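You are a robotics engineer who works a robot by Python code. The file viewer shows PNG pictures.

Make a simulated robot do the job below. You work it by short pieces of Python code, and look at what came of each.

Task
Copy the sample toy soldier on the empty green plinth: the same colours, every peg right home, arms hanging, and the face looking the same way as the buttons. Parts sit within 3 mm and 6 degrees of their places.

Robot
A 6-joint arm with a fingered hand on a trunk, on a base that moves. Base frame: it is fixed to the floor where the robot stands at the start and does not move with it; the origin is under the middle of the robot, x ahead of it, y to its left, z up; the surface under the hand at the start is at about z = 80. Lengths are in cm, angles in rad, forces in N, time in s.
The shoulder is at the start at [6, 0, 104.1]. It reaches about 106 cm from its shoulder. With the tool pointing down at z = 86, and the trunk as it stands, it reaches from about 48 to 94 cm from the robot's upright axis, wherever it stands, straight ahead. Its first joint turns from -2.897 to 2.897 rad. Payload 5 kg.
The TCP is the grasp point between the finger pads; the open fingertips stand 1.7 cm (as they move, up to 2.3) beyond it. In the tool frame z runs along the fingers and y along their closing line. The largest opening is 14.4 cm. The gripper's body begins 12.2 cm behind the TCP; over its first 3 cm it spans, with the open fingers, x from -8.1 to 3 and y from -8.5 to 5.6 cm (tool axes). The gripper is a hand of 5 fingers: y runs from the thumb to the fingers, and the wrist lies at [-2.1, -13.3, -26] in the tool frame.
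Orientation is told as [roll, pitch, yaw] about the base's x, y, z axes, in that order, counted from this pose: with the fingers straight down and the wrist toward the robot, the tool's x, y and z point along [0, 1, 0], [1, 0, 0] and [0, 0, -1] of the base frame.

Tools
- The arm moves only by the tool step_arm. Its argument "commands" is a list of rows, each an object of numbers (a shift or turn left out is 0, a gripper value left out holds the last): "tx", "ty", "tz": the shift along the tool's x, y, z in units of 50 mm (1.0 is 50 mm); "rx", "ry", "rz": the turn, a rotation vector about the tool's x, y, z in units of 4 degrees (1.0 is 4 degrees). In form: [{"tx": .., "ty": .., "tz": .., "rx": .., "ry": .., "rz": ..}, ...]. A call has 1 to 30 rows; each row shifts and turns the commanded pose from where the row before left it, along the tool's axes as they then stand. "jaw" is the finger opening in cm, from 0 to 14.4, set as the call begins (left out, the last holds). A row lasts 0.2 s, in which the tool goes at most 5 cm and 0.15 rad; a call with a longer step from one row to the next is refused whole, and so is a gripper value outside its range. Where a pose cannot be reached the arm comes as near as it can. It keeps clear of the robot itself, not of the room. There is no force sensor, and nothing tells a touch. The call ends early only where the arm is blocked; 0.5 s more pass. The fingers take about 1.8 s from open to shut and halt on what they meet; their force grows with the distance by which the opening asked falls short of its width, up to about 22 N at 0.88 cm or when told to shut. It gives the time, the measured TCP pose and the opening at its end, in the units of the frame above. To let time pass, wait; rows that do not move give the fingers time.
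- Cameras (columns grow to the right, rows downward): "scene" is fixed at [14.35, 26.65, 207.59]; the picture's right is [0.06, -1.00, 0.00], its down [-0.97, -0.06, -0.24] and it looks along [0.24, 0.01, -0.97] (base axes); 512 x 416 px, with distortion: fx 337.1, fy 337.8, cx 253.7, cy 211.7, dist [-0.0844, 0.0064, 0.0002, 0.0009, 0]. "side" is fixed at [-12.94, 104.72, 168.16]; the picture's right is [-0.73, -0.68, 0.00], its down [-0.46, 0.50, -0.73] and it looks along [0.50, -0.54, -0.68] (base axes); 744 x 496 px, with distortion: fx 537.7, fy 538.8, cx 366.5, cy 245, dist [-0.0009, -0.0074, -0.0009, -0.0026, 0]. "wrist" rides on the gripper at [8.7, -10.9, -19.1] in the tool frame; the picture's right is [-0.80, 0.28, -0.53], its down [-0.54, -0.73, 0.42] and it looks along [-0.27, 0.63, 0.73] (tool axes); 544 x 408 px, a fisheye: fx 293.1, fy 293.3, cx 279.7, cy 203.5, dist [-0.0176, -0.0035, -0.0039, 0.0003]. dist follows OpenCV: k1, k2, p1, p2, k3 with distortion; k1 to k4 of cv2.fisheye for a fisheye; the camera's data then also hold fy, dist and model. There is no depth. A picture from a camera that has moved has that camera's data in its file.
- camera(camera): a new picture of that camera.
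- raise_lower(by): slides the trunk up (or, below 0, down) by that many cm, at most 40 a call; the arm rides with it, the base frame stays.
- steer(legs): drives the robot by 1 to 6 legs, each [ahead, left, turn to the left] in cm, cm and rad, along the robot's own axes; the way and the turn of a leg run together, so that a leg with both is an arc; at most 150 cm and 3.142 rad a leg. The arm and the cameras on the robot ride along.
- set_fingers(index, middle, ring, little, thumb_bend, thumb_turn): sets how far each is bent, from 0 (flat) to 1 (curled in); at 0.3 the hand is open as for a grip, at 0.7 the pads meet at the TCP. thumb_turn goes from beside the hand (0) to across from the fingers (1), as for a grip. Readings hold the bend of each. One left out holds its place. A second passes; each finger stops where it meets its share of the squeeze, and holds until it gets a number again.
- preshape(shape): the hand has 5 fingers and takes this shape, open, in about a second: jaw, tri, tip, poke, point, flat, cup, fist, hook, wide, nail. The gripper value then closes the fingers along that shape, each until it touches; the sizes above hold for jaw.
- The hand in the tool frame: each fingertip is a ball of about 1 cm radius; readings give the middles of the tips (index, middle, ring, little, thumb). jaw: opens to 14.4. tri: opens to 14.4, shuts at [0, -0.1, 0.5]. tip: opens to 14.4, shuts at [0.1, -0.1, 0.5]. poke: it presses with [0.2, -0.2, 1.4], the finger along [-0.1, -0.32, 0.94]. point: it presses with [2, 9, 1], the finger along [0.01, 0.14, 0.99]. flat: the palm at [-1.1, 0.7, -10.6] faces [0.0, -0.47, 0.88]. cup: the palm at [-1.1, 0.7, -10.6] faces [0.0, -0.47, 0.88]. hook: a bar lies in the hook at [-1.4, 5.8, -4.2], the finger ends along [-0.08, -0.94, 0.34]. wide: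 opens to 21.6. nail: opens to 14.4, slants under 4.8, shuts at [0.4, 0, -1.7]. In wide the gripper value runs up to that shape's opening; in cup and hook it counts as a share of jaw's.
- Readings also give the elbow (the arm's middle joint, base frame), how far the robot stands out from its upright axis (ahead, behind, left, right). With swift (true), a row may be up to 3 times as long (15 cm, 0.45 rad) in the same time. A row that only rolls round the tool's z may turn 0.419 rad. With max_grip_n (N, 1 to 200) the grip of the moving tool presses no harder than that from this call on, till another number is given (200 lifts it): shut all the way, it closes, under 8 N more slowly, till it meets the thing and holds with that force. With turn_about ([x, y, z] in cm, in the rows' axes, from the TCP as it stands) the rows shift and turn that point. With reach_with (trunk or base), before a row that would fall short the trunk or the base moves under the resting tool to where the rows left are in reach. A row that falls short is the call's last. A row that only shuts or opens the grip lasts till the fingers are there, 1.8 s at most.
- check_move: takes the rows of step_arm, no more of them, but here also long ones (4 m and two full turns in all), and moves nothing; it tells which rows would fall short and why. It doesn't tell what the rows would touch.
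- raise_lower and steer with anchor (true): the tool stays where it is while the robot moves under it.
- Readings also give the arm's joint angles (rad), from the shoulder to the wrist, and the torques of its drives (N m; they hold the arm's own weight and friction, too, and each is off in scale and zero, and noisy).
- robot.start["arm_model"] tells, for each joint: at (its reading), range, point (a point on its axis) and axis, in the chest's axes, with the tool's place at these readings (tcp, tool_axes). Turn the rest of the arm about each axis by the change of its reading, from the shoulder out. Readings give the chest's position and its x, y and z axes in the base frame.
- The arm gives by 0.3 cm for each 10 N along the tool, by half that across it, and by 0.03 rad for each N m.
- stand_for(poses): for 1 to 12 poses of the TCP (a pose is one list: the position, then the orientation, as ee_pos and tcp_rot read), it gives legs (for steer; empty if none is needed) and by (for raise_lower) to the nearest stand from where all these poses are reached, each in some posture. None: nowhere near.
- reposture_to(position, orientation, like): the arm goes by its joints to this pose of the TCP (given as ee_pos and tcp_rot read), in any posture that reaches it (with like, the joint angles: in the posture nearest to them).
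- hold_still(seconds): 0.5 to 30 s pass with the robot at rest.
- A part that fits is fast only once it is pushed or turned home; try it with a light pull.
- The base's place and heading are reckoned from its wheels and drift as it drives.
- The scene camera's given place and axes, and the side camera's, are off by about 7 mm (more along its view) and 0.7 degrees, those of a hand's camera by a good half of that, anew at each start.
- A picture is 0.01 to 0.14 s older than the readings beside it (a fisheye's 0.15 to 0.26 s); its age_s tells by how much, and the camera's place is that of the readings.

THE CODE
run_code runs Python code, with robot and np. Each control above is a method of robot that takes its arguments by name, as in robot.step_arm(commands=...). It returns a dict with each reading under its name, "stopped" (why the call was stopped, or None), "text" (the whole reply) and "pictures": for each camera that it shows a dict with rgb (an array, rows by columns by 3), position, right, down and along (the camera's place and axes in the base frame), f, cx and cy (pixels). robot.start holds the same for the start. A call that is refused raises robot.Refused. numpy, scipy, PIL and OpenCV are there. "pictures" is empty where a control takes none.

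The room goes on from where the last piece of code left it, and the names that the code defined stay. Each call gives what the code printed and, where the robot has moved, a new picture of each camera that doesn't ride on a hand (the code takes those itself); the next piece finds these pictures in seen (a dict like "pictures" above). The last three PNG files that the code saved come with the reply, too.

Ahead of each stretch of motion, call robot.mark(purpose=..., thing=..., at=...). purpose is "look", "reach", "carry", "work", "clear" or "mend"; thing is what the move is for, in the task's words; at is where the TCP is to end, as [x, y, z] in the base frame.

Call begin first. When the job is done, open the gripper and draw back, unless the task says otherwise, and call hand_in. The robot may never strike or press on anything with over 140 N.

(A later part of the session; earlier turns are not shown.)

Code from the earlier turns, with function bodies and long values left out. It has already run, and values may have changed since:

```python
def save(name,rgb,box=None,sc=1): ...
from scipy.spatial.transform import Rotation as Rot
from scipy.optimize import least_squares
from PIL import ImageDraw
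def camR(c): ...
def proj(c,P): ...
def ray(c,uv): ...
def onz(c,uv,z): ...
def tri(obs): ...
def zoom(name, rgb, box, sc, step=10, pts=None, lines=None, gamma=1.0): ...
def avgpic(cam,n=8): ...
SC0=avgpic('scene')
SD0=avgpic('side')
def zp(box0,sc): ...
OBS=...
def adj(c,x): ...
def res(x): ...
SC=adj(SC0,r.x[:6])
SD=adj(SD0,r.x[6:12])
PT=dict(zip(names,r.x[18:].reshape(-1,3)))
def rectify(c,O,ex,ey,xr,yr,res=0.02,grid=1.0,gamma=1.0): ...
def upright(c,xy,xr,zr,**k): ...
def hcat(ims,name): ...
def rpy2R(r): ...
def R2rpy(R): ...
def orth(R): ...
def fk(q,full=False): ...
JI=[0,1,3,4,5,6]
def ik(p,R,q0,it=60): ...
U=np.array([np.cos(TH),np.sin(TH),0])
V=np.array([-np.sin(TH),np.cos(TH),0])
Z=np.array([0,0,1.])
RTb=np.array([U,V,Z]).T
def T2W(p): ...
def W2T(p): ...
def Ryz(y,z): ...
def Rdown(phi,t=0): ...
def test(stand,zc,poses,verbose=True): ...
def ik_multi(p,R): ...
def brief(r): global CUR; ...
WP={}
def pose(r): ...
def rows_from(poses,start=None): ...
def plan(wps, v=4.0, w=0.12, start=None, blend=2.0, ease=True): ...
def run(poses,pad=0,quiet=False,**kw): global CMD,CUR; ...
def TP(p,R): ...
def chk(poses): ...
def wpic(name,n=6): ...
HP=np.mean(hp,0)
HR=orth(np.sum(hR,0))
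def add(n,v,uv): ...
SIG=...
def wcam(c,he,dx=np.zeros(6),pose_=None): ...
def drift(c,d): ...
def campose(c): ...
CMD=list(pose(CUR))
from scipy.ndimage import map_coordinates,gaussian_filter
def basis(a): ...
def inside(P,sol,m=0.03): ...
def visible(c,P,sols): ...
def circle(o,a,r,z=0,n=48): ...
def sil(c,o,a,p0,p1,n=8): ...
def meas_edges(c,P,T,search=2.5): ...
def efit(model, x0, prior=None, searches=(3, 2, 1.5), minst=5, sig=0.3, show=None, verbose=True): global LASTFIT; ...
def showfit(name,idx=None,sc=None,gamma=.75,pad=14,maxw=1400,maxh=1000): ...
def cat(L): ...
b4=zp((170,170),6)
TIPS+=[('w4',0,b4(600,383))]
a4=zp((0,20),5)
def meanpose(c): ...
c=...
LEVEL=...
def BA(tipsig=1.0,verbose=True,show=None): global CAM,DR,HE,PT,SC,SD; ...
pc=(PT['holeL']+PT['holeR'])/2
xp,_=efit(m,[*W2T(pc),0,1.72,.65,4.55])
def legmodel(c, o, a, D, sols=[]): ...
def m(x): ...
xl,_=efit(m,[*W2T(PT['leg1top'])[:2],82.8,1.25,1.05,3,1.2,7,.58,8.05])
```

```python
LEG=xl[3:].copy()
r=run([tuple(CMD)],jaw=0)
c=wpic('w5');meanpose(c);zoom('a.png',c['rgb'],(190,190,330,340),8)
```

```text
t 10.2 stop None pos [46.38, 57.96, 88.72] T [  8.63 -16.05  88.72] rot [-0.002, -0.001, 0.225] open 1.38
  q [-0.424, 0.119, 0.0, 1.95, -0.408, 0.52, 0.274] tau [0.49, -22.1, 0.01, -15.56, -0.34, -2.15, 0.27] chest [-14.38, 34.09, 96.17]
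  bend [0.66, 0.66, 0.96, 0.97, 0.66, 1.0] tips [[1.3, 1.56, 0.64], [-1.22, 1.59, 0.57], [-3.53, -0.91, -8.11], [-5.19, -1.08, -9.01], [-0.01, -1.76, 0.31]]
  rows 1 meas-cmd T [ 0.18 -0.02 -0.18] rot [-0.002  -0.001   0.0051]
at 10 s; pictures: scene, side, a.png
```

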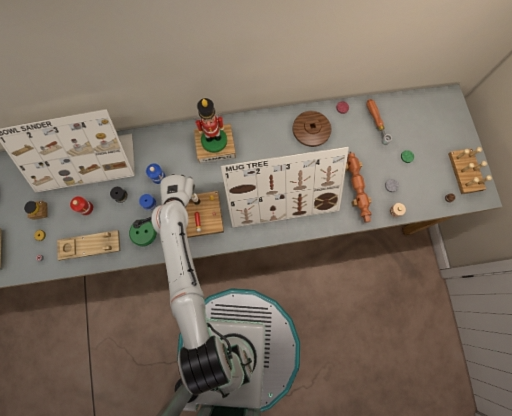

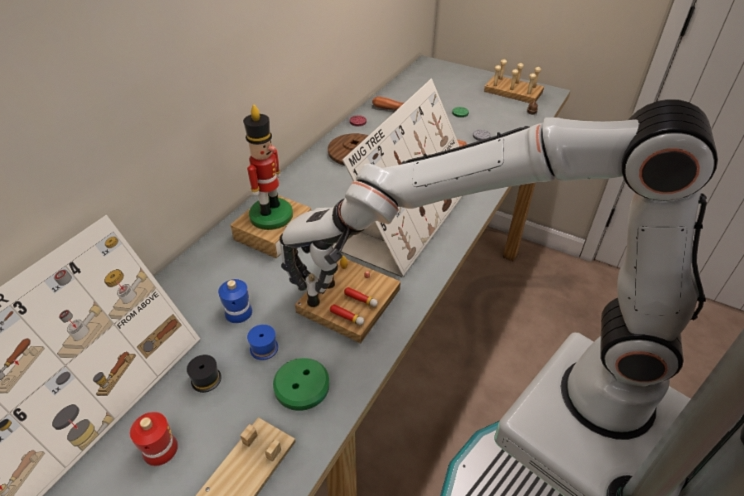

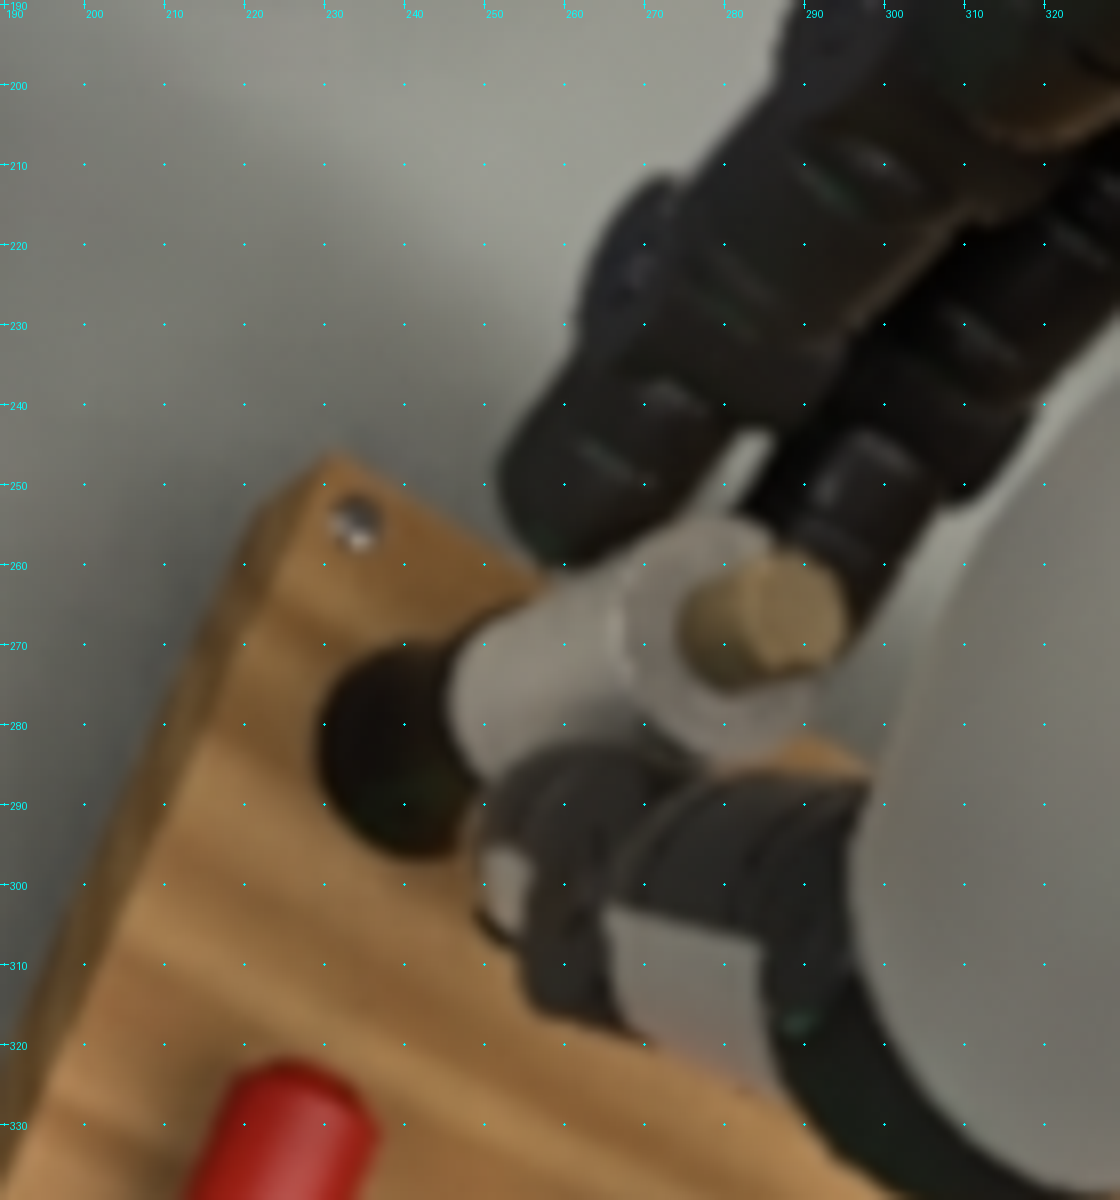

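```python
def capsule(A,B,r):
    a=B-A;L=np.linalg.norm(a);a=a/L
    return (A,a,[(0.01,-r),(r*.6,-r*.8),(r*.87,-r*.5),(r,0),(r,L),(r*.87,L+r*.5),(0.01,L+r)])
def fingers(c,which=(0,1,4),r=1.1):
    p,R=c['tp'],c['tR'];S=[]
    for i in which:
        t=c['tips'][i]
        if i<4: J=[t,t+[0,1.6,-1.9],t+[0,2.6,-5]]
        else: J=[t,t+[0,-1.4,-2.6],t+[0,-2,-6]]
        for k,(A,B) in enumerate(zip(J[:-1],J[1:])): S.append(capsule(p+R@A,p+R@B,r+.2*k))
    S.append(capsule(p+R@np.array([0.3,-3.5,-8.5]),p+R@np.array([0,-4,-12.]),2.7))
    return S
def tilt(a,b,base=Z): 
    return Rot.from_rotvec(a*U+b*V).as_matrix()@base
def fitleg(c,o0,a0=(0,0),extra=[],zs=.05):
    F=fingers(c)+extra
    def m(x): return [legmodel(c,T2W(x[:3]),tilt(*x[3:5]),LEG,F)]
    x,sd=efit(m,[*o0,*a0],prior=lambda x:(x[2]-o0[2])/zs,searches=(4,2.5,1.5))
    o=T2W(x[:3]);a=tilt(*x[3:5]);print('foot T',x[:3].round(3),'axis T',(RTb.T@a).round(4),'| in tool: foot',(c['tR'].T@(o-c['tp'])).round(3),'axis',(c['tR'].T@a).round(4))
    return o,a
# static marks for refining a picture's pose
MARK={}
def m(x):
    L=[]
    for v in('w1','w2','w3','w4','sd'):
        c=CAM[v];L.append((c,*cat([circle(T2W(x[:3]),Z,x[3],n=48),circle(T2W(x[:3]),Z,x[4],n=16)]),None))
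    return L
for n in('bluehat','blackhat'):
    x,_=efit(m,[*W2T(PT[n]),2.6,.45]);MARK[n]=[(T2W(x[:3]),x[3],48),(T2W(x[:3]),x[4],16)]
o=T2W(xp[:3]);d=Rot.from_rotvec([0,0,xp[3]]).as_matrix()@V*xp[4];HL,HRt=o+d,o-d
MARK['plinth']=[(o,xp[6],72)];MARK['holeL']=[(HL,xp[5],24)];MARK['holeR']=[(HRt,xp[5],24)]
def m(x): return [(CAM[v],*circle(T2W(x[:3]),Z,x[3],n=24),None) for v in('w1','w2','w3','w4','sd')]
x,_=efit(m,[*W2T(PT['bluepeg']),.75]);MARK['bluepeg']=[(T2W(x[:3]),x[3],24)]
def refine(name,marks,extra=[],which=(0,1,4),ps=.07,rs=.0015,searches=(3,1.5)):
    c0=WP[name];meanpose(c0);P,T=cat([circle(o,Z,r,n=n) for k in marks for o,r,n in MARK[k]]);F=fingers(wcam(c0,HE),which)+extra
    x,sd=efit(lambda x:[(wcam(c0,HE,x),P,T,F)],np.zeros(6),prior=lambda x:np.r_[x[:3]/ps,x[3:]/rs]*2,searches=searches)
    CAM[name]=wcam(c0,HE,x);print(name,'TCP T',W2T(CAM[name]['tp']).round(3),'-cmd',(RTb.T@(CAM[name]['tp']-c0['cmd'][0])).round(2));return CAM[name]
c=refine('w5',['bluehat','blackhat','plinth','holeL','holeR','bluepeg'])
o,a=fitleg(c,[8.656,-16.067,82.85]);showfit('a.png')
robot.mark(purpose='carry',thing='first leg',at=[float(x) for x in HL+[0,0,5.9]])
p0=W2T(CMD[0]);dp=W2T(HL)-W2T(o)
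ps=plan([TP(p0+[0,0,1.0],Rdown(0))],v=1)
ps+=plan([TP(p0+[0,0,4.5],Rdown(0)),TP(p0+[dp[0],dp[1],4.5],Rdown(0)),TP(p0+dp+[0,0,2.8],Rdown(0))],v=3,start=ps[-1],blend=1.5)
for p,R in ps: print(W2T(p).round(2))
r=run(ps)
c=wpic('w6');save('b.png',c['rgb'],None,2.5)
```

```text
n 320 med|r| px 0.12 x [11.705 -2.882 84.326  2.696  0.394] sd [0.018 0.009 0.034 0.007 0.011]
n 302 med|r| px 0.14 x [16.649  8.379 84.329  2.68   0.384] sd [0.02  0.015 0.029 0.01  0.014]
n 120 med|r| px 0.12 x [22.172 -7.485 89.298  0.806] sd [0.046 0.014 0.049 0.01 ]
n 265 med|r| px 0.12 x [-0.042  0.001  0.032 -0.     0.     0.   ] sd [0.019 0.011 0.027 0.001 0.001 0.001]
w5 TCP T [  8.548 -16.047  88.749] -cmd [ 0.1  -0.02 -0.15]
n 88 med|r| px 0.14 x [  8.615 -16.012  82.865   0.008  -0.039] sd [0.04  0.033 0.1   0.004 0.005]
foot T [  8.615 -16.012  82.865] axis T [-0.0394 -0.0081  0.9992] | in tool: foot [0.039 0.061 5.884] axis [-0.0086 -0.0384 -0.9992]
[  8.45 -16.03  89.9 ]
[  8.45 -16.03  91.32]
[  8.07 -15.22  93.26]
[  6.93 -12.77  93.4 ]
[  5.73 -10.2   93.4 ]
[ 4.53 -7.63 93.4 ]
[ 3.33 -5.05 93.4 ]
[ 2.13 -2.48 93.4 ]
[ 0.93  0.09 93.4 ]
[ 0.11  1.85 92.5 ]
[ 0.06  1.95 91.19]
t 12.9 stop None pos [34.07, 73.64, 91.05] T [ 0.04  1.93 91.05] rot [-0.002, -0.001, 0.225] open 1.28
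  q [-0.859, 0.086, 0.0, 1.93, -0.817, 0.78, 0.829] tau [1.07, -21.73, 0.01, -15.58, -1.05, -1.59, 0.16] chest [-14.41, 34.12, 96.18]
  bend [0.67, 0.67, 1.0, 1.0, 0.66, 1.0] tips [[1.27, 1.58, 0.56], [-1.22, 1.59, 0.57], [-3.53, -0.57, -9.24], [-5.29, -0.8, -10.03], [0.15, -1.82, 0.37]]
  rows 11 meas-cmd T [-0.02 -0.02 -0.14] rot [-0.002  -0.001   0.0051]
at 13 s; pictures: scene, side, a.png, b.png
```

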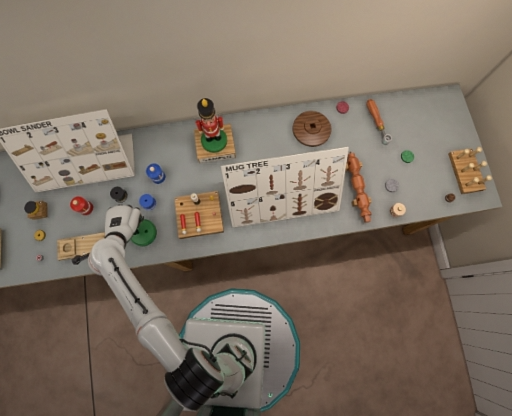

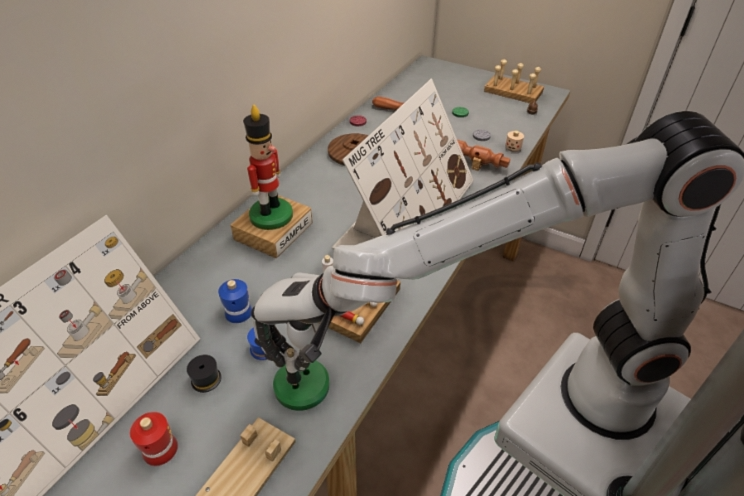

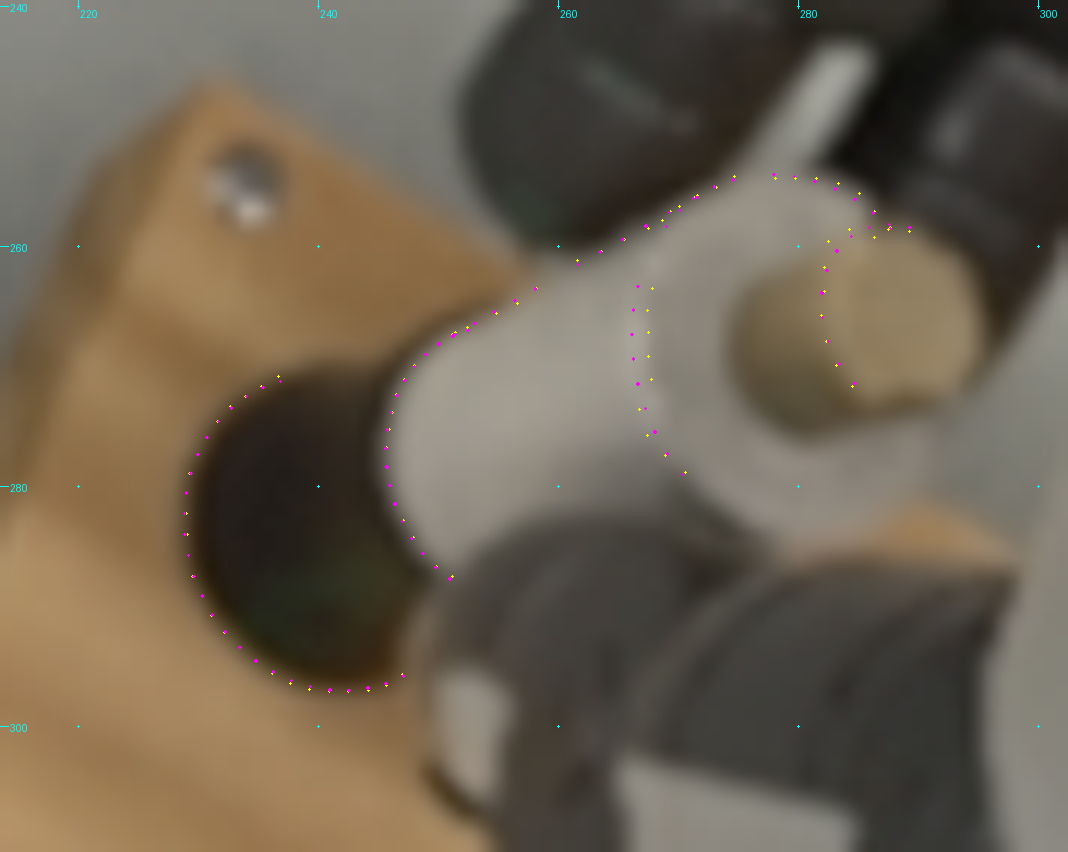

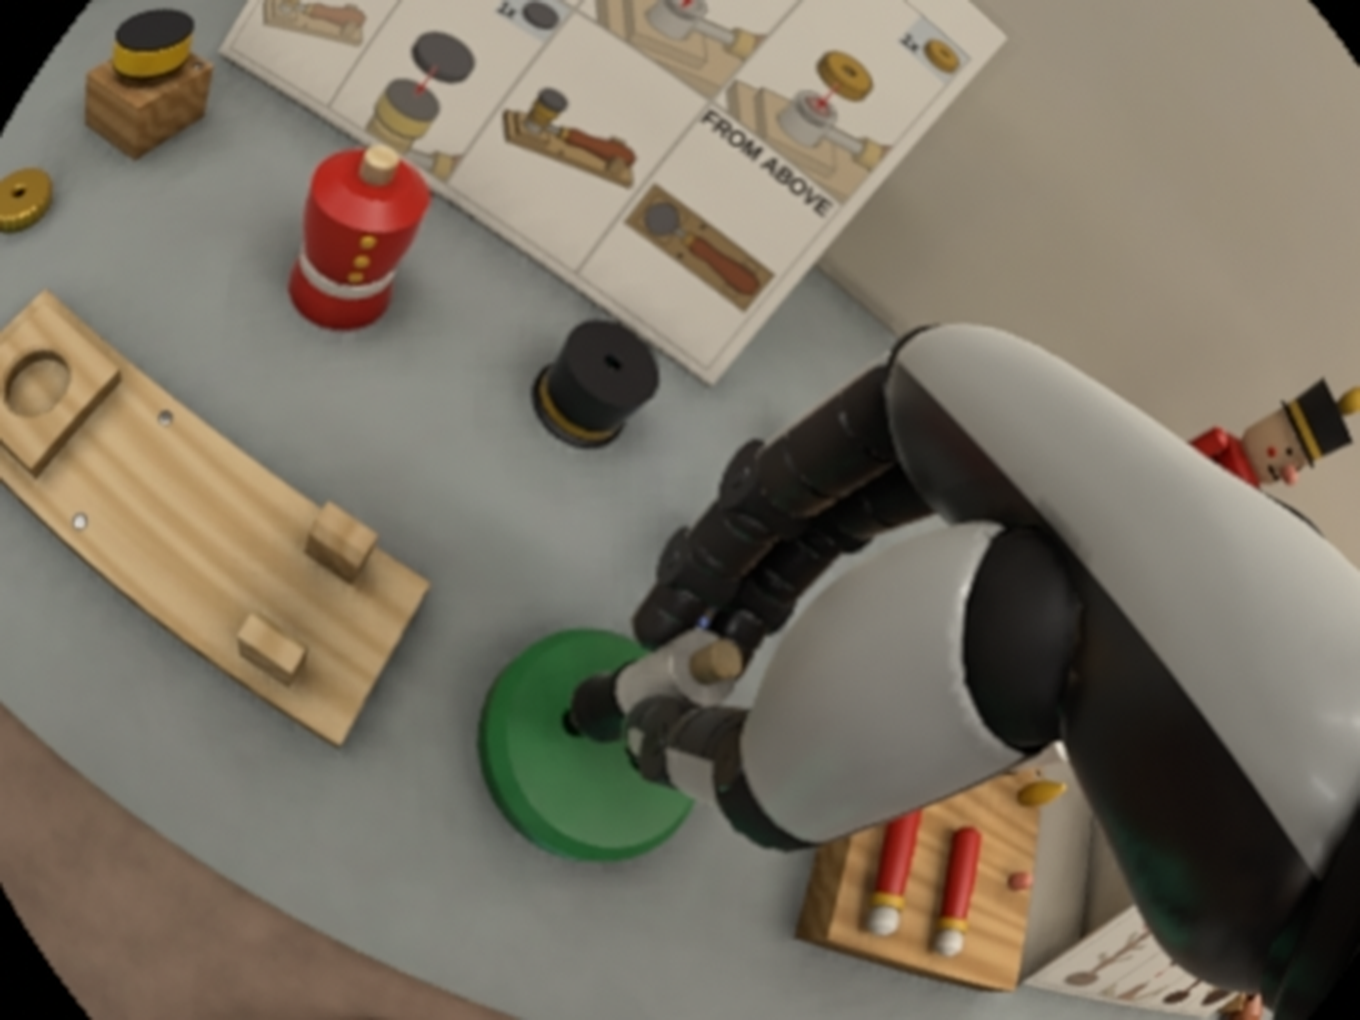

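```python
def fixpic(cam,n=8):
    c=avgpic(cam,n);d=dict(SD if cam=='side' else SC);d['rgb']=c['rgb'];d.pop('_f',None);return d
def m(x): return [(CAM[v],*circle(T2W(x[:3]),Z,.8,n=24),None) for v in('w2','w3','sd','sc')]
x,_=efit(m,[*W2T(PT['redpeg'])]);MARK['redpeg']=[(T2W(x[:3]),.8,24)]
def legsol(o,a):
    rf,rb,zb,rt,zt,rp,zq=LEG;return (o,a,[(rf,0),(rf,.5),(rb,zb),(rt,zt),(rp,zt+.001),(rp,zq)])
c=wcam(WP['w6'],HE);og=c['tp']+c['tR']@[0.04,0.06,5.88]
c=refine('w6',['blackhat','plinth','holeL','redpeg'],extra=[legsol(og,Z)]);showfit('c.png')
sd6=fixpic('side')
def fitleg2(c,sdc,o0,a0=(0,0),extra=[],zs=.1):
    F=fingers(c)+extra
    def m(x): return [legmodel(k,T2W(x[:3]),tilt(*x[3:5]),LEG,F) for k in([c,sdc] if sdc else [c])]
    x,sd=efit(m,[*o0,*a0],prior=lambda x:(x[2]-o0[2])/zs,searches=(3,2,1.5))
    o=T2W(x[:3]);a=tilt(*x[3:5]);print('foot T',x[:3].round(3),'axis T',(RTb.T@a).round(4),'| in tool: foot',(c['tR'].T@(o-c['tp'])).round(3),'axis',(c['tR'].T@a).round(4))
    return o,a
og=c['tp']+c['tR']@[0.04,0.06,5.88]
o,a=fitleg2(c,None,W2T(og),(0.008,-.039))
o,a=fitleg2(c,sd6,W2T(og),(0.008,-.039));showfit('a.png')
print('hole',W2T(HL))
zoom('b.png',sd6['rgb'],(265,335,335,415),12)
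```

```text
n 87 med|r| px 0.05 x [13.781 22.746 89.278] sd [0.026 0.023 0.033]
n 138 med|r| px 0.11 x [ 0.033  0.038 -0.038 -0.001 -0.    -0.   ] sd [0.019 0.029 0.037 0.002 0.002 0.001]
w6 TCP T [ 0.08   1.935 90.939] -cmd [ 0.02 -0.02 -0.25]
n 90 med|r| px 0.13 x [ 0.082  2.111 85.223  0.019 -0.005] sd [0.07  0.056 0.185 0.005 0.007]
foot T [ 0.082  2.111 85.223] axis T [-0.0045 -0.0195  0.9998] | in tool: foot [ 0.191 -0.002  5.715] axis [-0.0221 -0.0038 -0.9997]
n 193 med|r| px 0.20 x [ 0.178  2.038 85.009  0.016 -0.003] sd [0.05  0.042 0.119 0.004 0.005]
foot T [ 0.178  2.038 85.009] axis T [-0.003  -0.0158  0.9999] | in tool: foot [0.118 0.093 5.93 ] axis [-0.0185 -0.0022 -0.9998]
hole [ 0.22408002  1.9697361  82.35869198]
at 13 s; pictures: c.png, a.png, b.png
```

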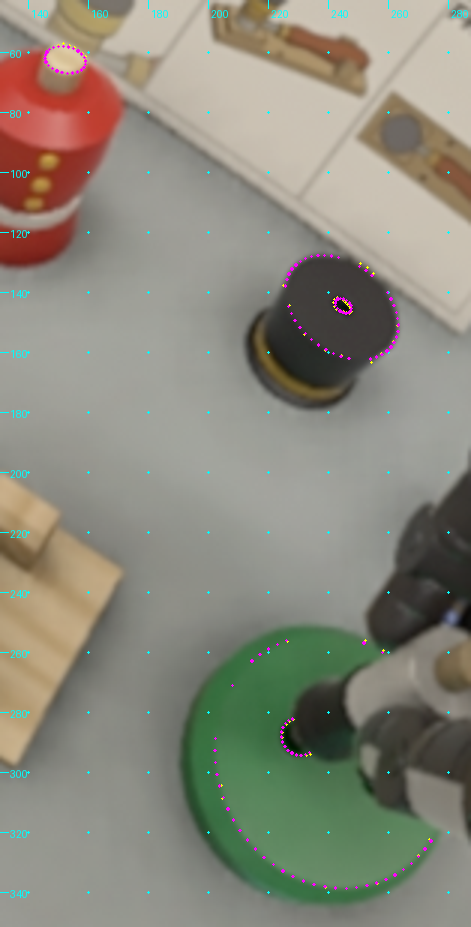

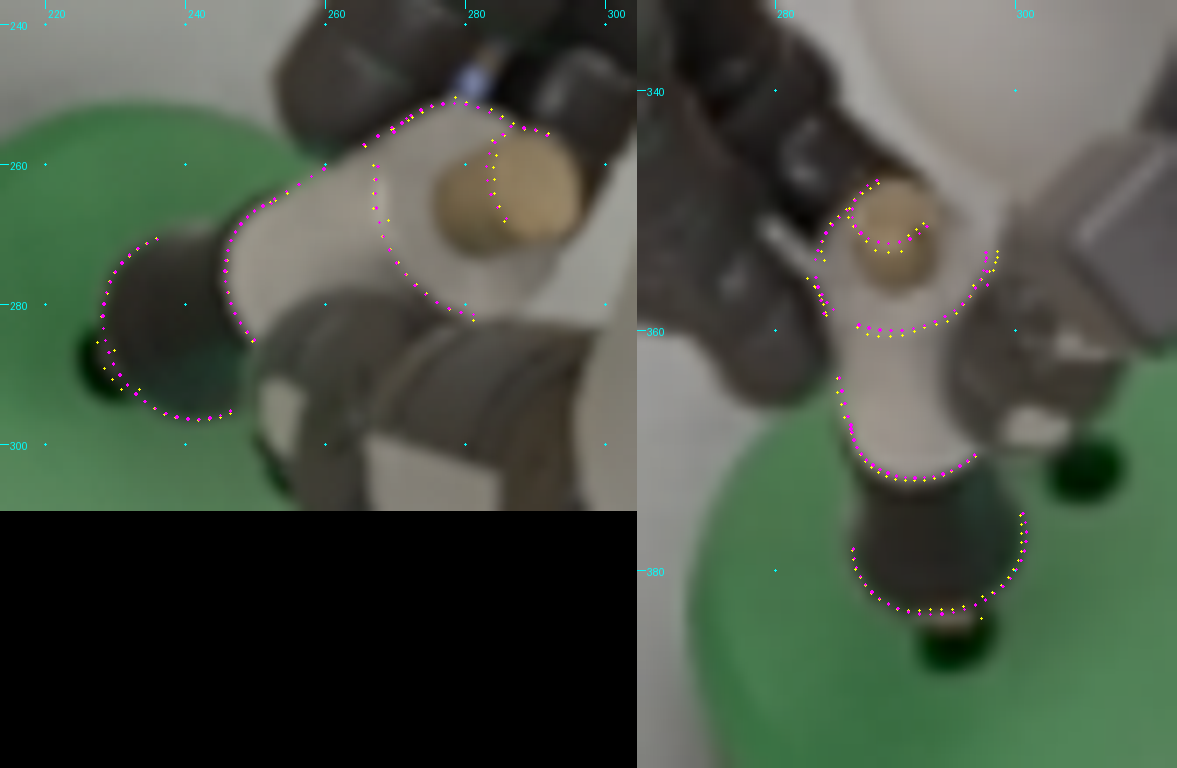

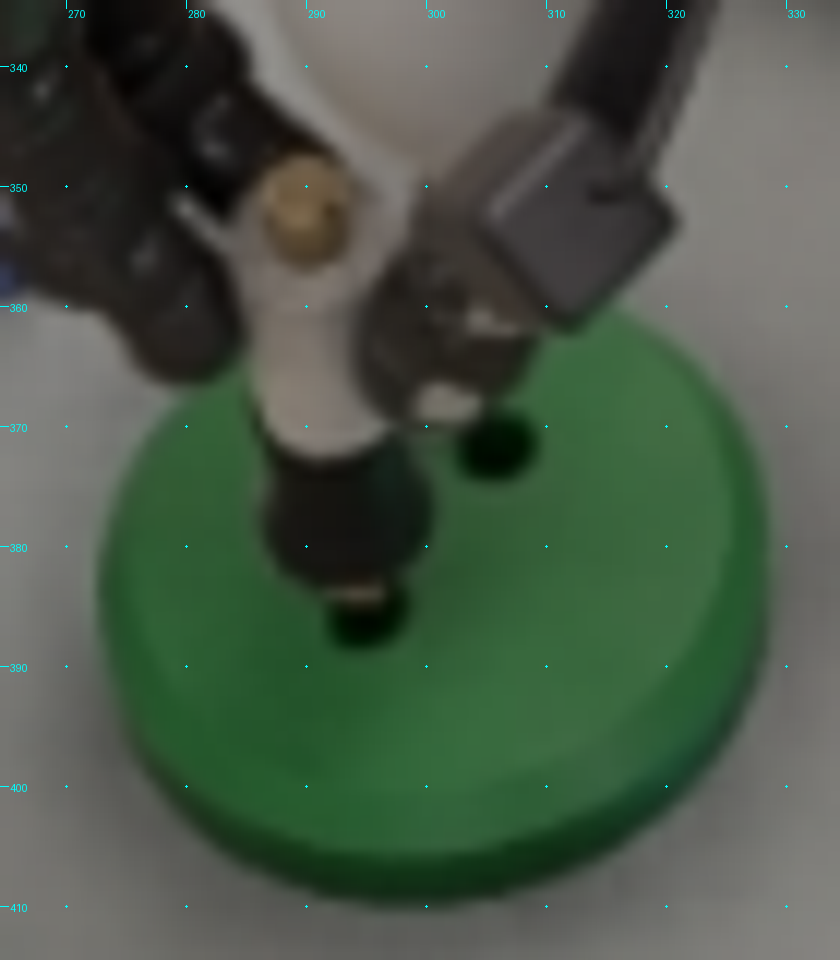

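```python
def jac(q):
    pp,RR,pts,axs=fk(q,True);return np.array([np.r_[np.cross(axs[i],pp-pts[i])/100,axs[i]] for i in JI]).T
def force(r,r0):
    J=jac(np.array(r['joint angles']));d=(np.array(r['joint torques'])-np.array(r0['joint torques']))[JI]
    w=1/np.array([.6,.8,.6,.1,.1,.06]);F=np.linalg.lstsq(J[:3].T*w[:,None],d*w,rcond=None)[0];print('  dtau',d.round(2),'push T',(RTb.T@F).round(1));return F
def moved(o,a,o2,a2=Z,cmd=None):
    # command pose that takes the held part's point o, axis a to o2, a2
    p,R=cmd or CMD;k=np.cross(a,a2);Rr=Rot.from_rotvec(k/max(np.linalg.norm(k),1e-9)*np.arcsin(min(1,np.linalg.norm(k)))).as_matrix()
    return o2+Rr@(p-o),Rr@R
free=CUR
HOME=moved(o,a,HL)
robot.mark(purpose='work',thing='first leg',at=[float(x) for x in HOME[0]])
r=run(plan([(HOME[0]+1.9*Z,HOME[1]),(HOME[0]+.7*Z,HOME[1])],v=.5,blend=0,ease=False));force(r,free)
c=wpic('w7');c=wcam(c,HE);og=c['tp']+c['tR']@[0.12,0.09,5.93]
c=refine('w7',['blackhat','plinth','redpeg'],extra=[legsol(og,Z)]);sdp=fixpic('side')
o,a=fitleg2(c,sdp,W2T(c['tp']+c['tR']@[0.12,0.09,5.93]));showfit('a.png')
```

```text
t 14.0 stop None pos [34.07, 73.65, 88.96] T [ 0.04  1.94 88.96] rot [-0.017, 0.002, 0.227] open 1.33
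  q [-0.866, 0.113, 0.0, 1.946, -0.85, 0.757, 0.878] tau [0.4, -22.59, 0.02, -15.39, -1.23, -1.5, 0.24] chest [-14.41, 34.13, 96.18]
  bend [0.67, 0.67, 1.0, 1.0, 0.66, 1.0] tips [[1.27, 1.58, 0.56], [-1.22, 1.59, 0.57], [-3.53, -0.57, -9.24], [-5.29, -0.8, -10.03], [0.15, -1.82, 0.37]]
  rows 4 meas-cmd T [-0.09 -0.04 -0.28] rot [-0.0012 -0.001   0.0071]
  dtau [-0.67 -0.86  0.19 -0.18  0.09  0.08] push T [-0.4 -0.5  1.2]
n 119 med|r| px 0.10 x [0.046 0.002 0.076 0.    0.    0.   ] sd [0.02  0.022 0.033 0.001 0.001 0.001]
w7 TCP T [ 0.134  1.948 89.115] -cmd [ 0.01 -0.03 -0.13]
n 190 med|r| px 0.19 x [ 0.325  1.9   82.942 -0.     0.001] sd [0.062 0.055 0.16  0.005 0.005]
foot T [ 0.325  1.9   82.942] axis T [0.0014 0.0005 1.    ] | in tool: foot [0.052 0.198 6.173] axis [-0.0159  0.0002 -0.9999]
at 14 s; pictures: scene, side, a.png
```

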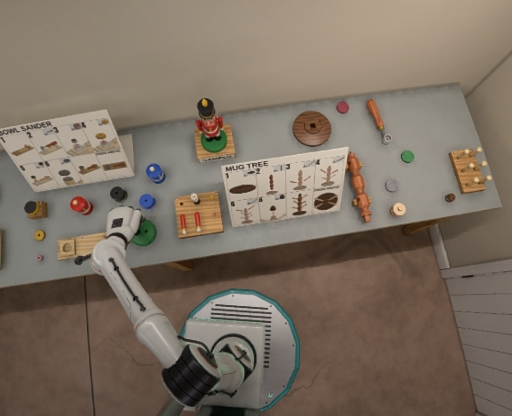

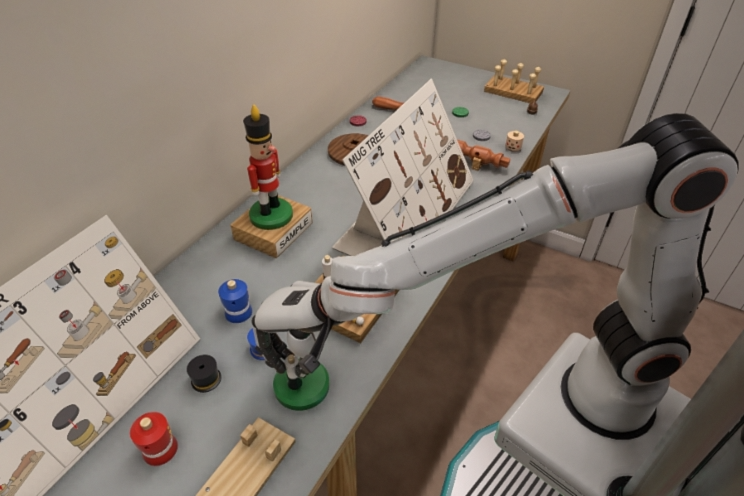

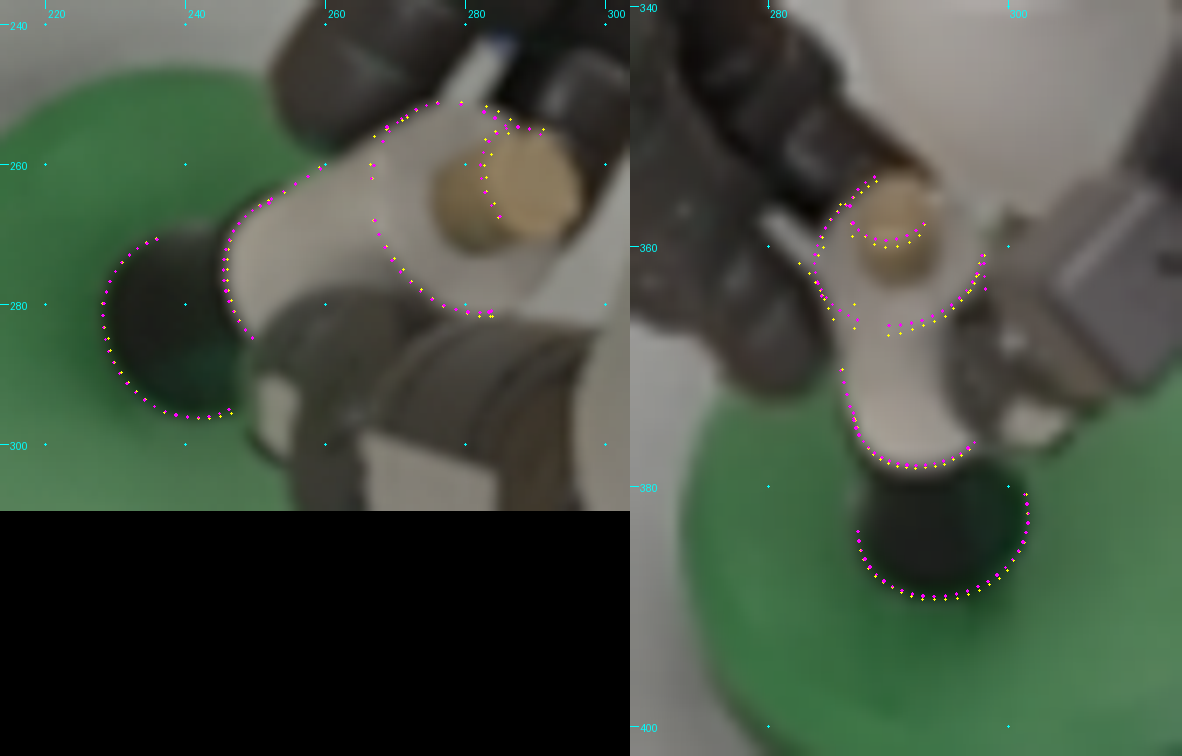

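```python
free=CUR
r=run(plan([(HOME[0]-.45*Z,HOME[1])],v=.3,blend=0,ease=False),pad=1);force(r,free)
c=wpic('w8');c=wcam(c,HE);og=c['tp']+c['tR']@[0.12,0.09,5.93]
c=refine('w8',['blackhat','plinth','redpeg'],extra=[legsol(og,Z)]);sdp=fixpic('side')
def m(x): return [legmodel(sdp,HL+x[0]*Z,Z,LEG,fingers(c))]
x,_=efit(m,[0.1]);showfit('a.png')
def m(x): return [legmodel(c,HL+x[0]*Z,Z,LEG,fingers(c))]
x,_=efit(m,[0.1]);showfit('b.png')
```

```text
t 15.2 stop None pos [34.11, 73.75, 88.35] T [ 0.1   2.03 88.35] rot [-0.016, -0.002, 0.226] open 1.36
  q [-0.864, 0.126, 0.0, 1.955, -0.86, 0.737, 0.906] tau [0.92, -18.16, 0.08, -12.41, -0.91, -0.94, 0.16] chest [-14.41, 34.11, 96.18]
  bend [0.67, 0.67, 1.0, 1.0, 0.66, 1.0] tips [[1.19, 1.5, 0.46], [-1.37, 1.67, 0.57], [-3.53, -0.57, -9.24], [-5.29, -0.8, -10.03], [0.15, -1.82, 0.37]]
  rows 5 meas-cmd T [-0.03  0.05  0.26] rot [-0.0002 -0.005   0.0061]
  dtau [ 0.52  4.43  2.98  0.32  0.56 -0.08] push T [ 0.5 -0.4 -7. ]
n 118 med|r| px 0.14 x [ 0.051  0.005 -0.058 -0.     0.     0.   ] sd [0.02  0.024 0.035 0.002 0.002 0.001]
w8 TCP T [ 0.167  1.985 88.18 ] -cmd [0.04 0.   0.09]
n 93 med|r| px 0.29 x [-0.] sd [0.041]
n 85 med|r| px 0.32 x [-0.017] sd [0.027]
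at 15 s; pictures: scene, side, a.png, b.png
```

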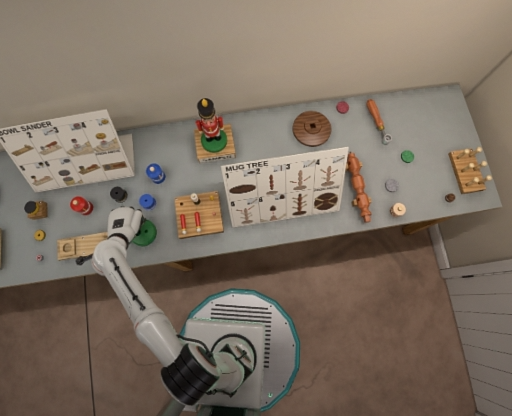

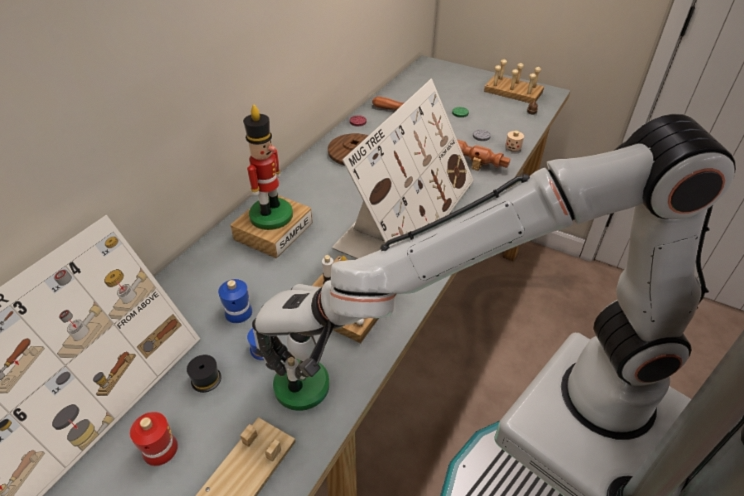

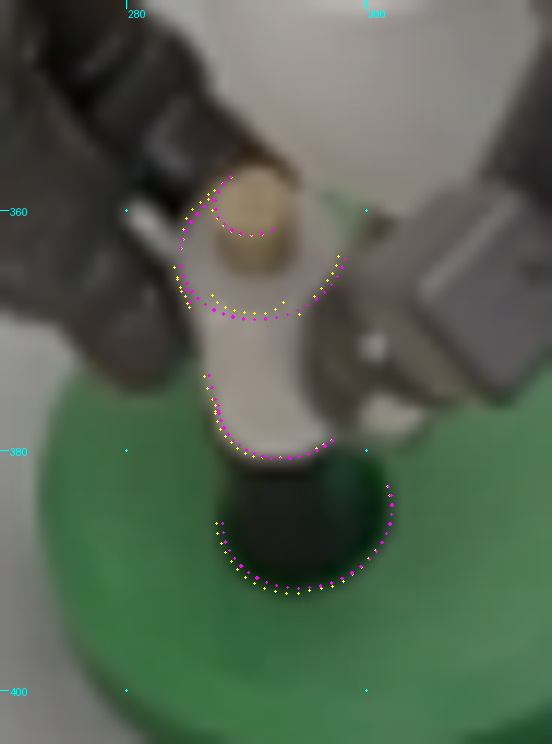

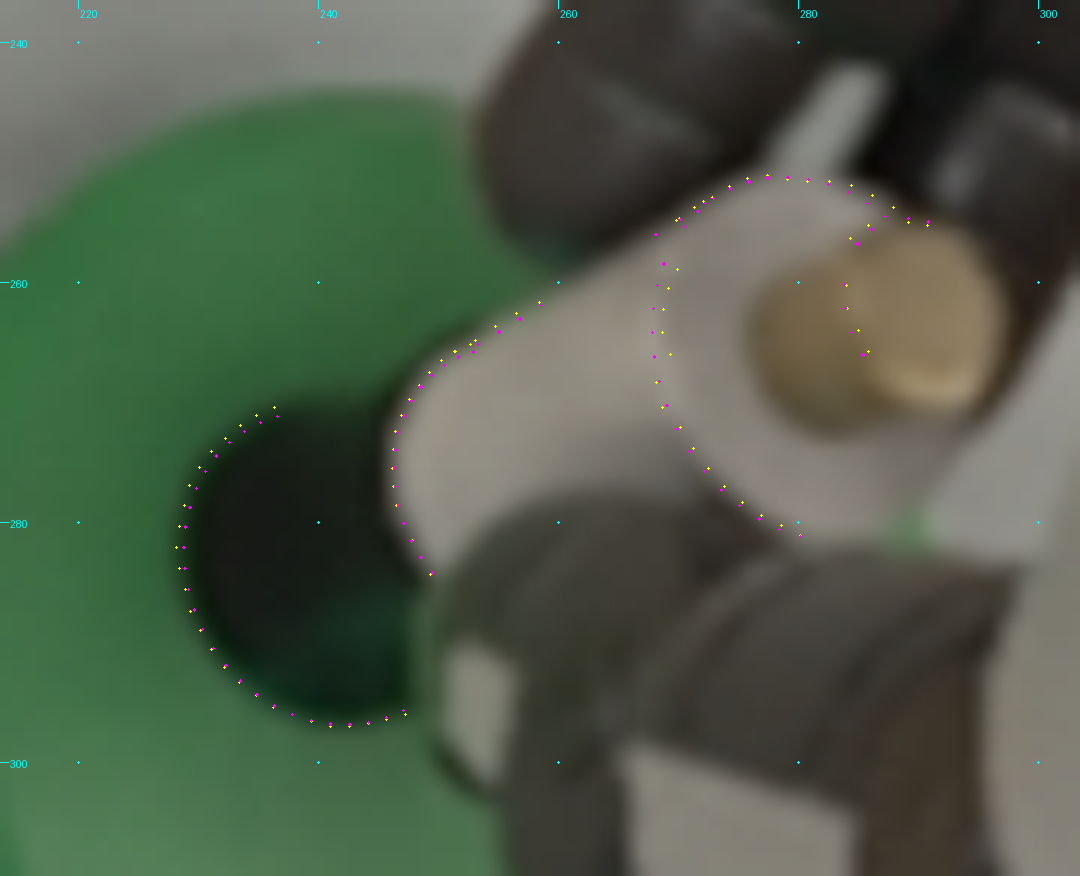

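```python
r=run([(HOME[0]-.85*Z,HOME[1])],pad=1);force(r,free)
r=run(plan([(HOME[0]+.35*Z,HOME[1])],v=.4,blend=0,ease=False),pad=1);force(r,free)
c=wpic('w9');c=wcam(c,HE)
c=refine('w9',['blackhat','redpeg','plinth'],extra=[legsol(HL,Z)]);sdp=fixpic('side')
def m(x): return [legmodel(sdp,HL+x[0]*Z,Z,LEG,fingers(c))]
x,_=efit(m,[0.1]);showfit('a.png')
def m(x): return [legmodel(c,HL+x[0]*Z,Z,LEG,fingers(c))]
x,_=efit(m,[0.1])
def plinthpos(sdp,sols):
    def m(x): return [(sdp,*circle(MARK['plinth'][0][0]+RTb@x,Z,xp[6],n=72),sols)]
    return efit(m,[0,0,0],prior=lambda x:x[:2]/.02)
plinthpos(sdp,fingers(c)+[legsol(HL,Z)]);plinthpos(SD,None)
```

```text
t 15.9 stop None pos [34.15, 73.78, 88.31] T [ 0.14  2.05 88.31] rot [-0.014, -0.004, 0.226] open 1.37
  q [-0.864, 0.127, 0.0, 1.957, -0.864, 0.731, 0.913] tau [1.58, -14.47, 0.0, -10.24, -0.6, -0.71, 0.05] chest [-14.44, 34.09, 96.18]
  bend [0.67, 0.67, 1.0, 1.0, 0.66, 1.0] tips [[1.17, 1.47, 0.56], [-1.27, 1.53, 0.55], [-3.53, -0.57, -9.24], [-5.29, -0.8, -10.03], [0.15, -1.82, 0.37]]
  rows 2 meas-cmd T [0.02 0.07 0.62] rot [ 0.0018 -0.007   0.0061]
  dtau [ 1.18  8.12  5.15  0.63  0.79 -0.19] push T [  1.6  -0.1 -13.2]
t 17.0 stop None pos [34.33, 73.57, 88.78] T [ 0.27  1.81 88.78] rot [-0.016, 0.0, 0.226] open 1.25
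  q [-0.862, 0.115, 0.0, 1.953, -0.853, 0.747, 0.887] tau [0.3, -22.22, 0.05, -15.1, -1.2, -1.22, 0.22] chest [-14.38, 34.14, 96.16]
  bend [0.67, 0.67, 1.0, 1.0, 0.66, 1.0] tips [[1.28, 1.59, 0.5], [-1.11, 1.53, 0.55], [-3.53, -0.57, -9.24], [-5.29, -0.8, -10.03], [0.15, -1.82, 0.37]]
  rows 4 meas-cmd T [ 0.15 -0.17 -0.11] rot [-0.0002 -0.003   0.0061]
  dtau [-0.1   0.37  0.29  0.03  0.28 -0.02] push T [-1.  -0.7  0. ]
n 122 med|r| px 0.15 x [-0.003  0.032 -0.21   0.     0.    -0.   ] sd [0.019 0.023 0.033 0.001 0.001 0.001]
w9 TCP T [ 0.19   1.839 88.631] -cmd [ 0.07 -0.14 -0.26]
n 95 med|r| px 0.24 x [0.503] sd [0.035]
n 93 med|r| px 0.43 x [0.537] sd [0.023]
n 39 med|r| px 0.08 x [-0.015 -0.009  0.067] sd [0.042 0.041 0.142]
n 74 med|r| px 0.12 x [0.006 0.021 0.061] sd [0.037 0.046 0.093]
at 17 s; pictures: scene, side, a.png
```

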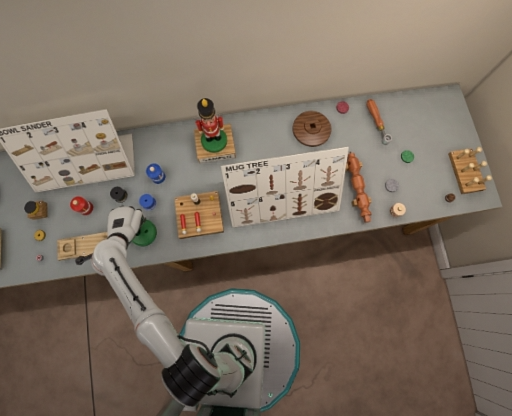

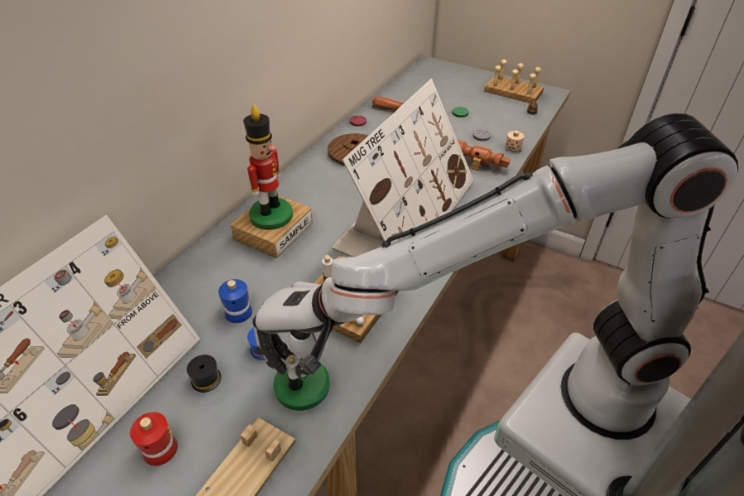

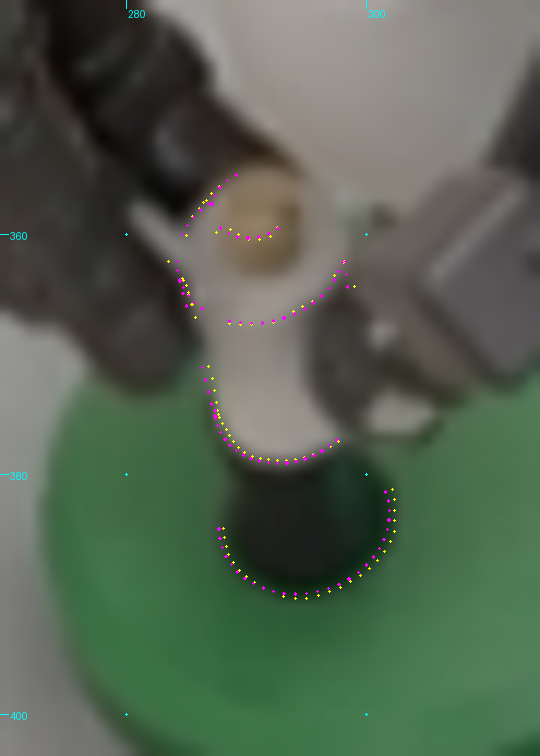

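```python
robot.mark(purpose='work',thing='first leg',at=[float(x) for x in HOME[0]])
def legz(name):
    wpic(name,4);meanpose(WP[name])
    import io,contextlib
    with contextlib.redirect_stdout(io.StringIO()):
        c=refine(name,['blackhat','redpeg','plinth'],extra=[legsol(HL,Z)]);sdp=fixpic('side',4);F=fingers(c)
        z0=max(0,c['tp'][2]-88.15)
        x1,_=efit(lambda x:[legmodel(sdp,HL+x[0]*Z,Z,LEG,F)],[z0]);x2,_=efit(lambda x:[legmodel(c,HL+x[0]*Z,Z,LEG,F)],[z0])
    print('   cmd %.2f tcp'%(CMD[0][2]-HOME[0][2]),W2T(c['tp']).round(2),'leg gap side %.2f wrist %.2f'%(x1[0],x2[0]))
ps=plan([(HOME[0]+2.0*Z,HOME[1])],v=.9,ease=False);ps+=plan([(HOME[0]+.35*Z,HOME[1])],v=.6,start=ps[-1],ease=False)
r=run(ps,quiet=True);force(r,free);legz('t0')
for i,dz in enumerate([.15,-.05,-.25,-.5]):
    r=run([(HOME[0]+dz*Z,HOME[1])],quiet=True);force(r,free);legz('t%d'%(i+1))
```

```text
rows 5 meas-cmd T [ 0.11 -0.13 -0.16] rot [-0.0022 -0.003   0.0061]
  dtau [0.14 0.43 0.32 0.09 0.1  0.  ] push T [-0.3 -0.  -0.7]
   cmd 0.35 tcp [ 0.16  1.9  88.5 ] leg gap side 0.37 wrist 0.32
  rows 1 meas-cmd T [ 0.09  0.01 -0.33] rot [-0.0012 -0.001   0.0051]
  dtau [0.11 0.34 0.18 0.08 0.07 0.04] push T [-0.2  0.1 -0.5]
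   cmd 0.15 tcp [ 0.19  1.95 88.54] leg gap side 0.19 wrist 0.36
  rows 1 meas-cmd T [ 0.04 -0.06 -0.25] rot [-0.0012 -0.003   0.0051]
  dtau [ 0.3   0.62  0.44  0.18  0.17 -0.04] push T [-0.8 -0.1 -0.8]
   cmd -0.05 tcp [ 0.16  1.95 88.27] leg gap side 0.04 wrist 0.05
  rows 1 meas-cmd T [ 0.   -0.05 -0.09] rot [ 0.0008 -0.003   0.0051]
  dtau [ 0.34  2.59  1.47  0.26  0.38 -0.05] push T [-0.3 -0.2 -3.7]
   cmd -0.25 tcp [ 0.16  1.94 88.16] leg gap side -0.04 wrist -0.04
  rows 1 meas-cmd T [-0.03  0.    0.14] rot [-0.0012 -0.004   0.0051]
  dtau [ 0.66  4.87  3.14  0.33  0.37 -0.04] push T [ 1.7  0.4 -8.3]
   cmd -0.50 tcp [ 0.17  1.97 88.13] leg gap side 0.00 wrist -0.04
at 21 s; pictures: scene, side
```

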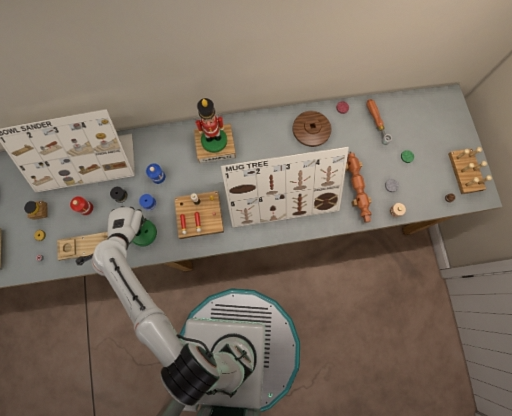

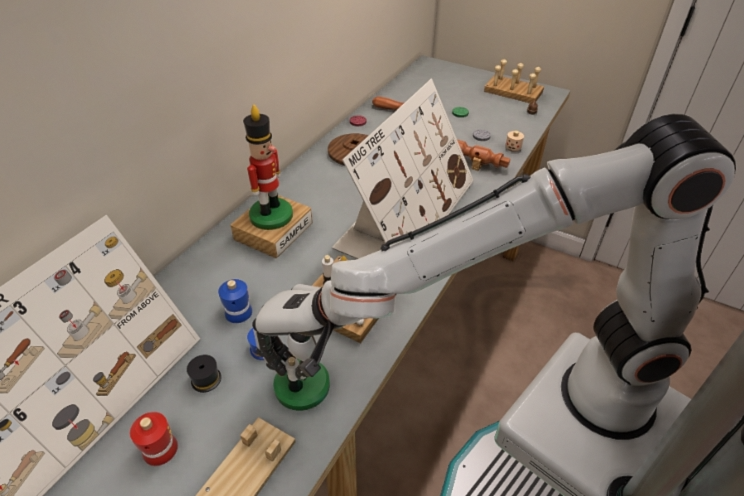

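```python
r=run(plan([(HOME[0]-1.45*Z,HOME[1])],v=.35,ease=False),pad=1);force(r,free);legz('t5')
r=run(plan([(HOME[0]+.10*Z,HOME[1])],v=.45,ease=False));force(r,free);legz('t6')
```

```text
t 21.7 stop None pos [34.07, 73.73, 87.42] T [ 0.05  2.02 87.42] rot [-0.015, -0.003, 0.227] open 1.43
  q [-0.866, 0.131, 0.0, 1.969, -0.88, 0.716, 0.937] tau [0.67, -15.38, 0.09, -9.87, -0.43, -0.69, 0.16] chest [-14.43, 34.1, 96.16]
  bend [0.68, 0.68, 1.0, 1.0, 0.66, 1.0] tips [[1.2, 1.44, 0.53], [-1.31, 1.45, 0.4], [-3.53, -0.57, -9.24], [-5.29, -0.8, -10.03], [-0.03, -1.8, 0.35]]
  rows 4 meas-cmd T [-0.07  0.04  0.33] rot [ 0.0008 -0.006   0.0071]
  dtau [ 0.27  7.21  5.52  0.8   0.81 -0.08] push T [  0.1   0.6 -12.3]
   cmd -1.45 tcp [ 0.21  2.02 87.67] leg gap side -0.01 wrist -0.09
t 22.9 stop None pos [34.17, 73.67, 88.38] T [ 0.14  1.94 88.38] rot [-0.017, 0.0, 0.227] open 1.4
  q [-0.864, 0.12, 0.0, 1.953, -0.859, 0.744, 0.895] tau [0.99, -21.8, 0.06, -15.55, -1.06, -1.28, 0.17] chest [-14.38, 34.14, 96.16]
  bend [0.68, 0.68, 1.0, 1.0, 0.66, 1.0] tips [[1.24, 1.53, 0.47], [-1.24, 1.5, 0.52], [-3.53, -0.57, -9.24], [-5.29, -0.8, -10.03], [0.07, -1.69, 0.36]]
  rows 4 meas-cmd T [ 0.02 -0.04 -0.26] rot [-0.0012 -0.003   0.0071]
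  dtau [ 0.59  0.79 -0.16  0.17  0.22 -0.07] push T [-0.9 -0.4 -0.4]
   cmd 0.10 tcp [ 0.23  1.9  88.26] leg gap side 0.89 wrist -0.22
at 23 s; pictures: scene, side
```

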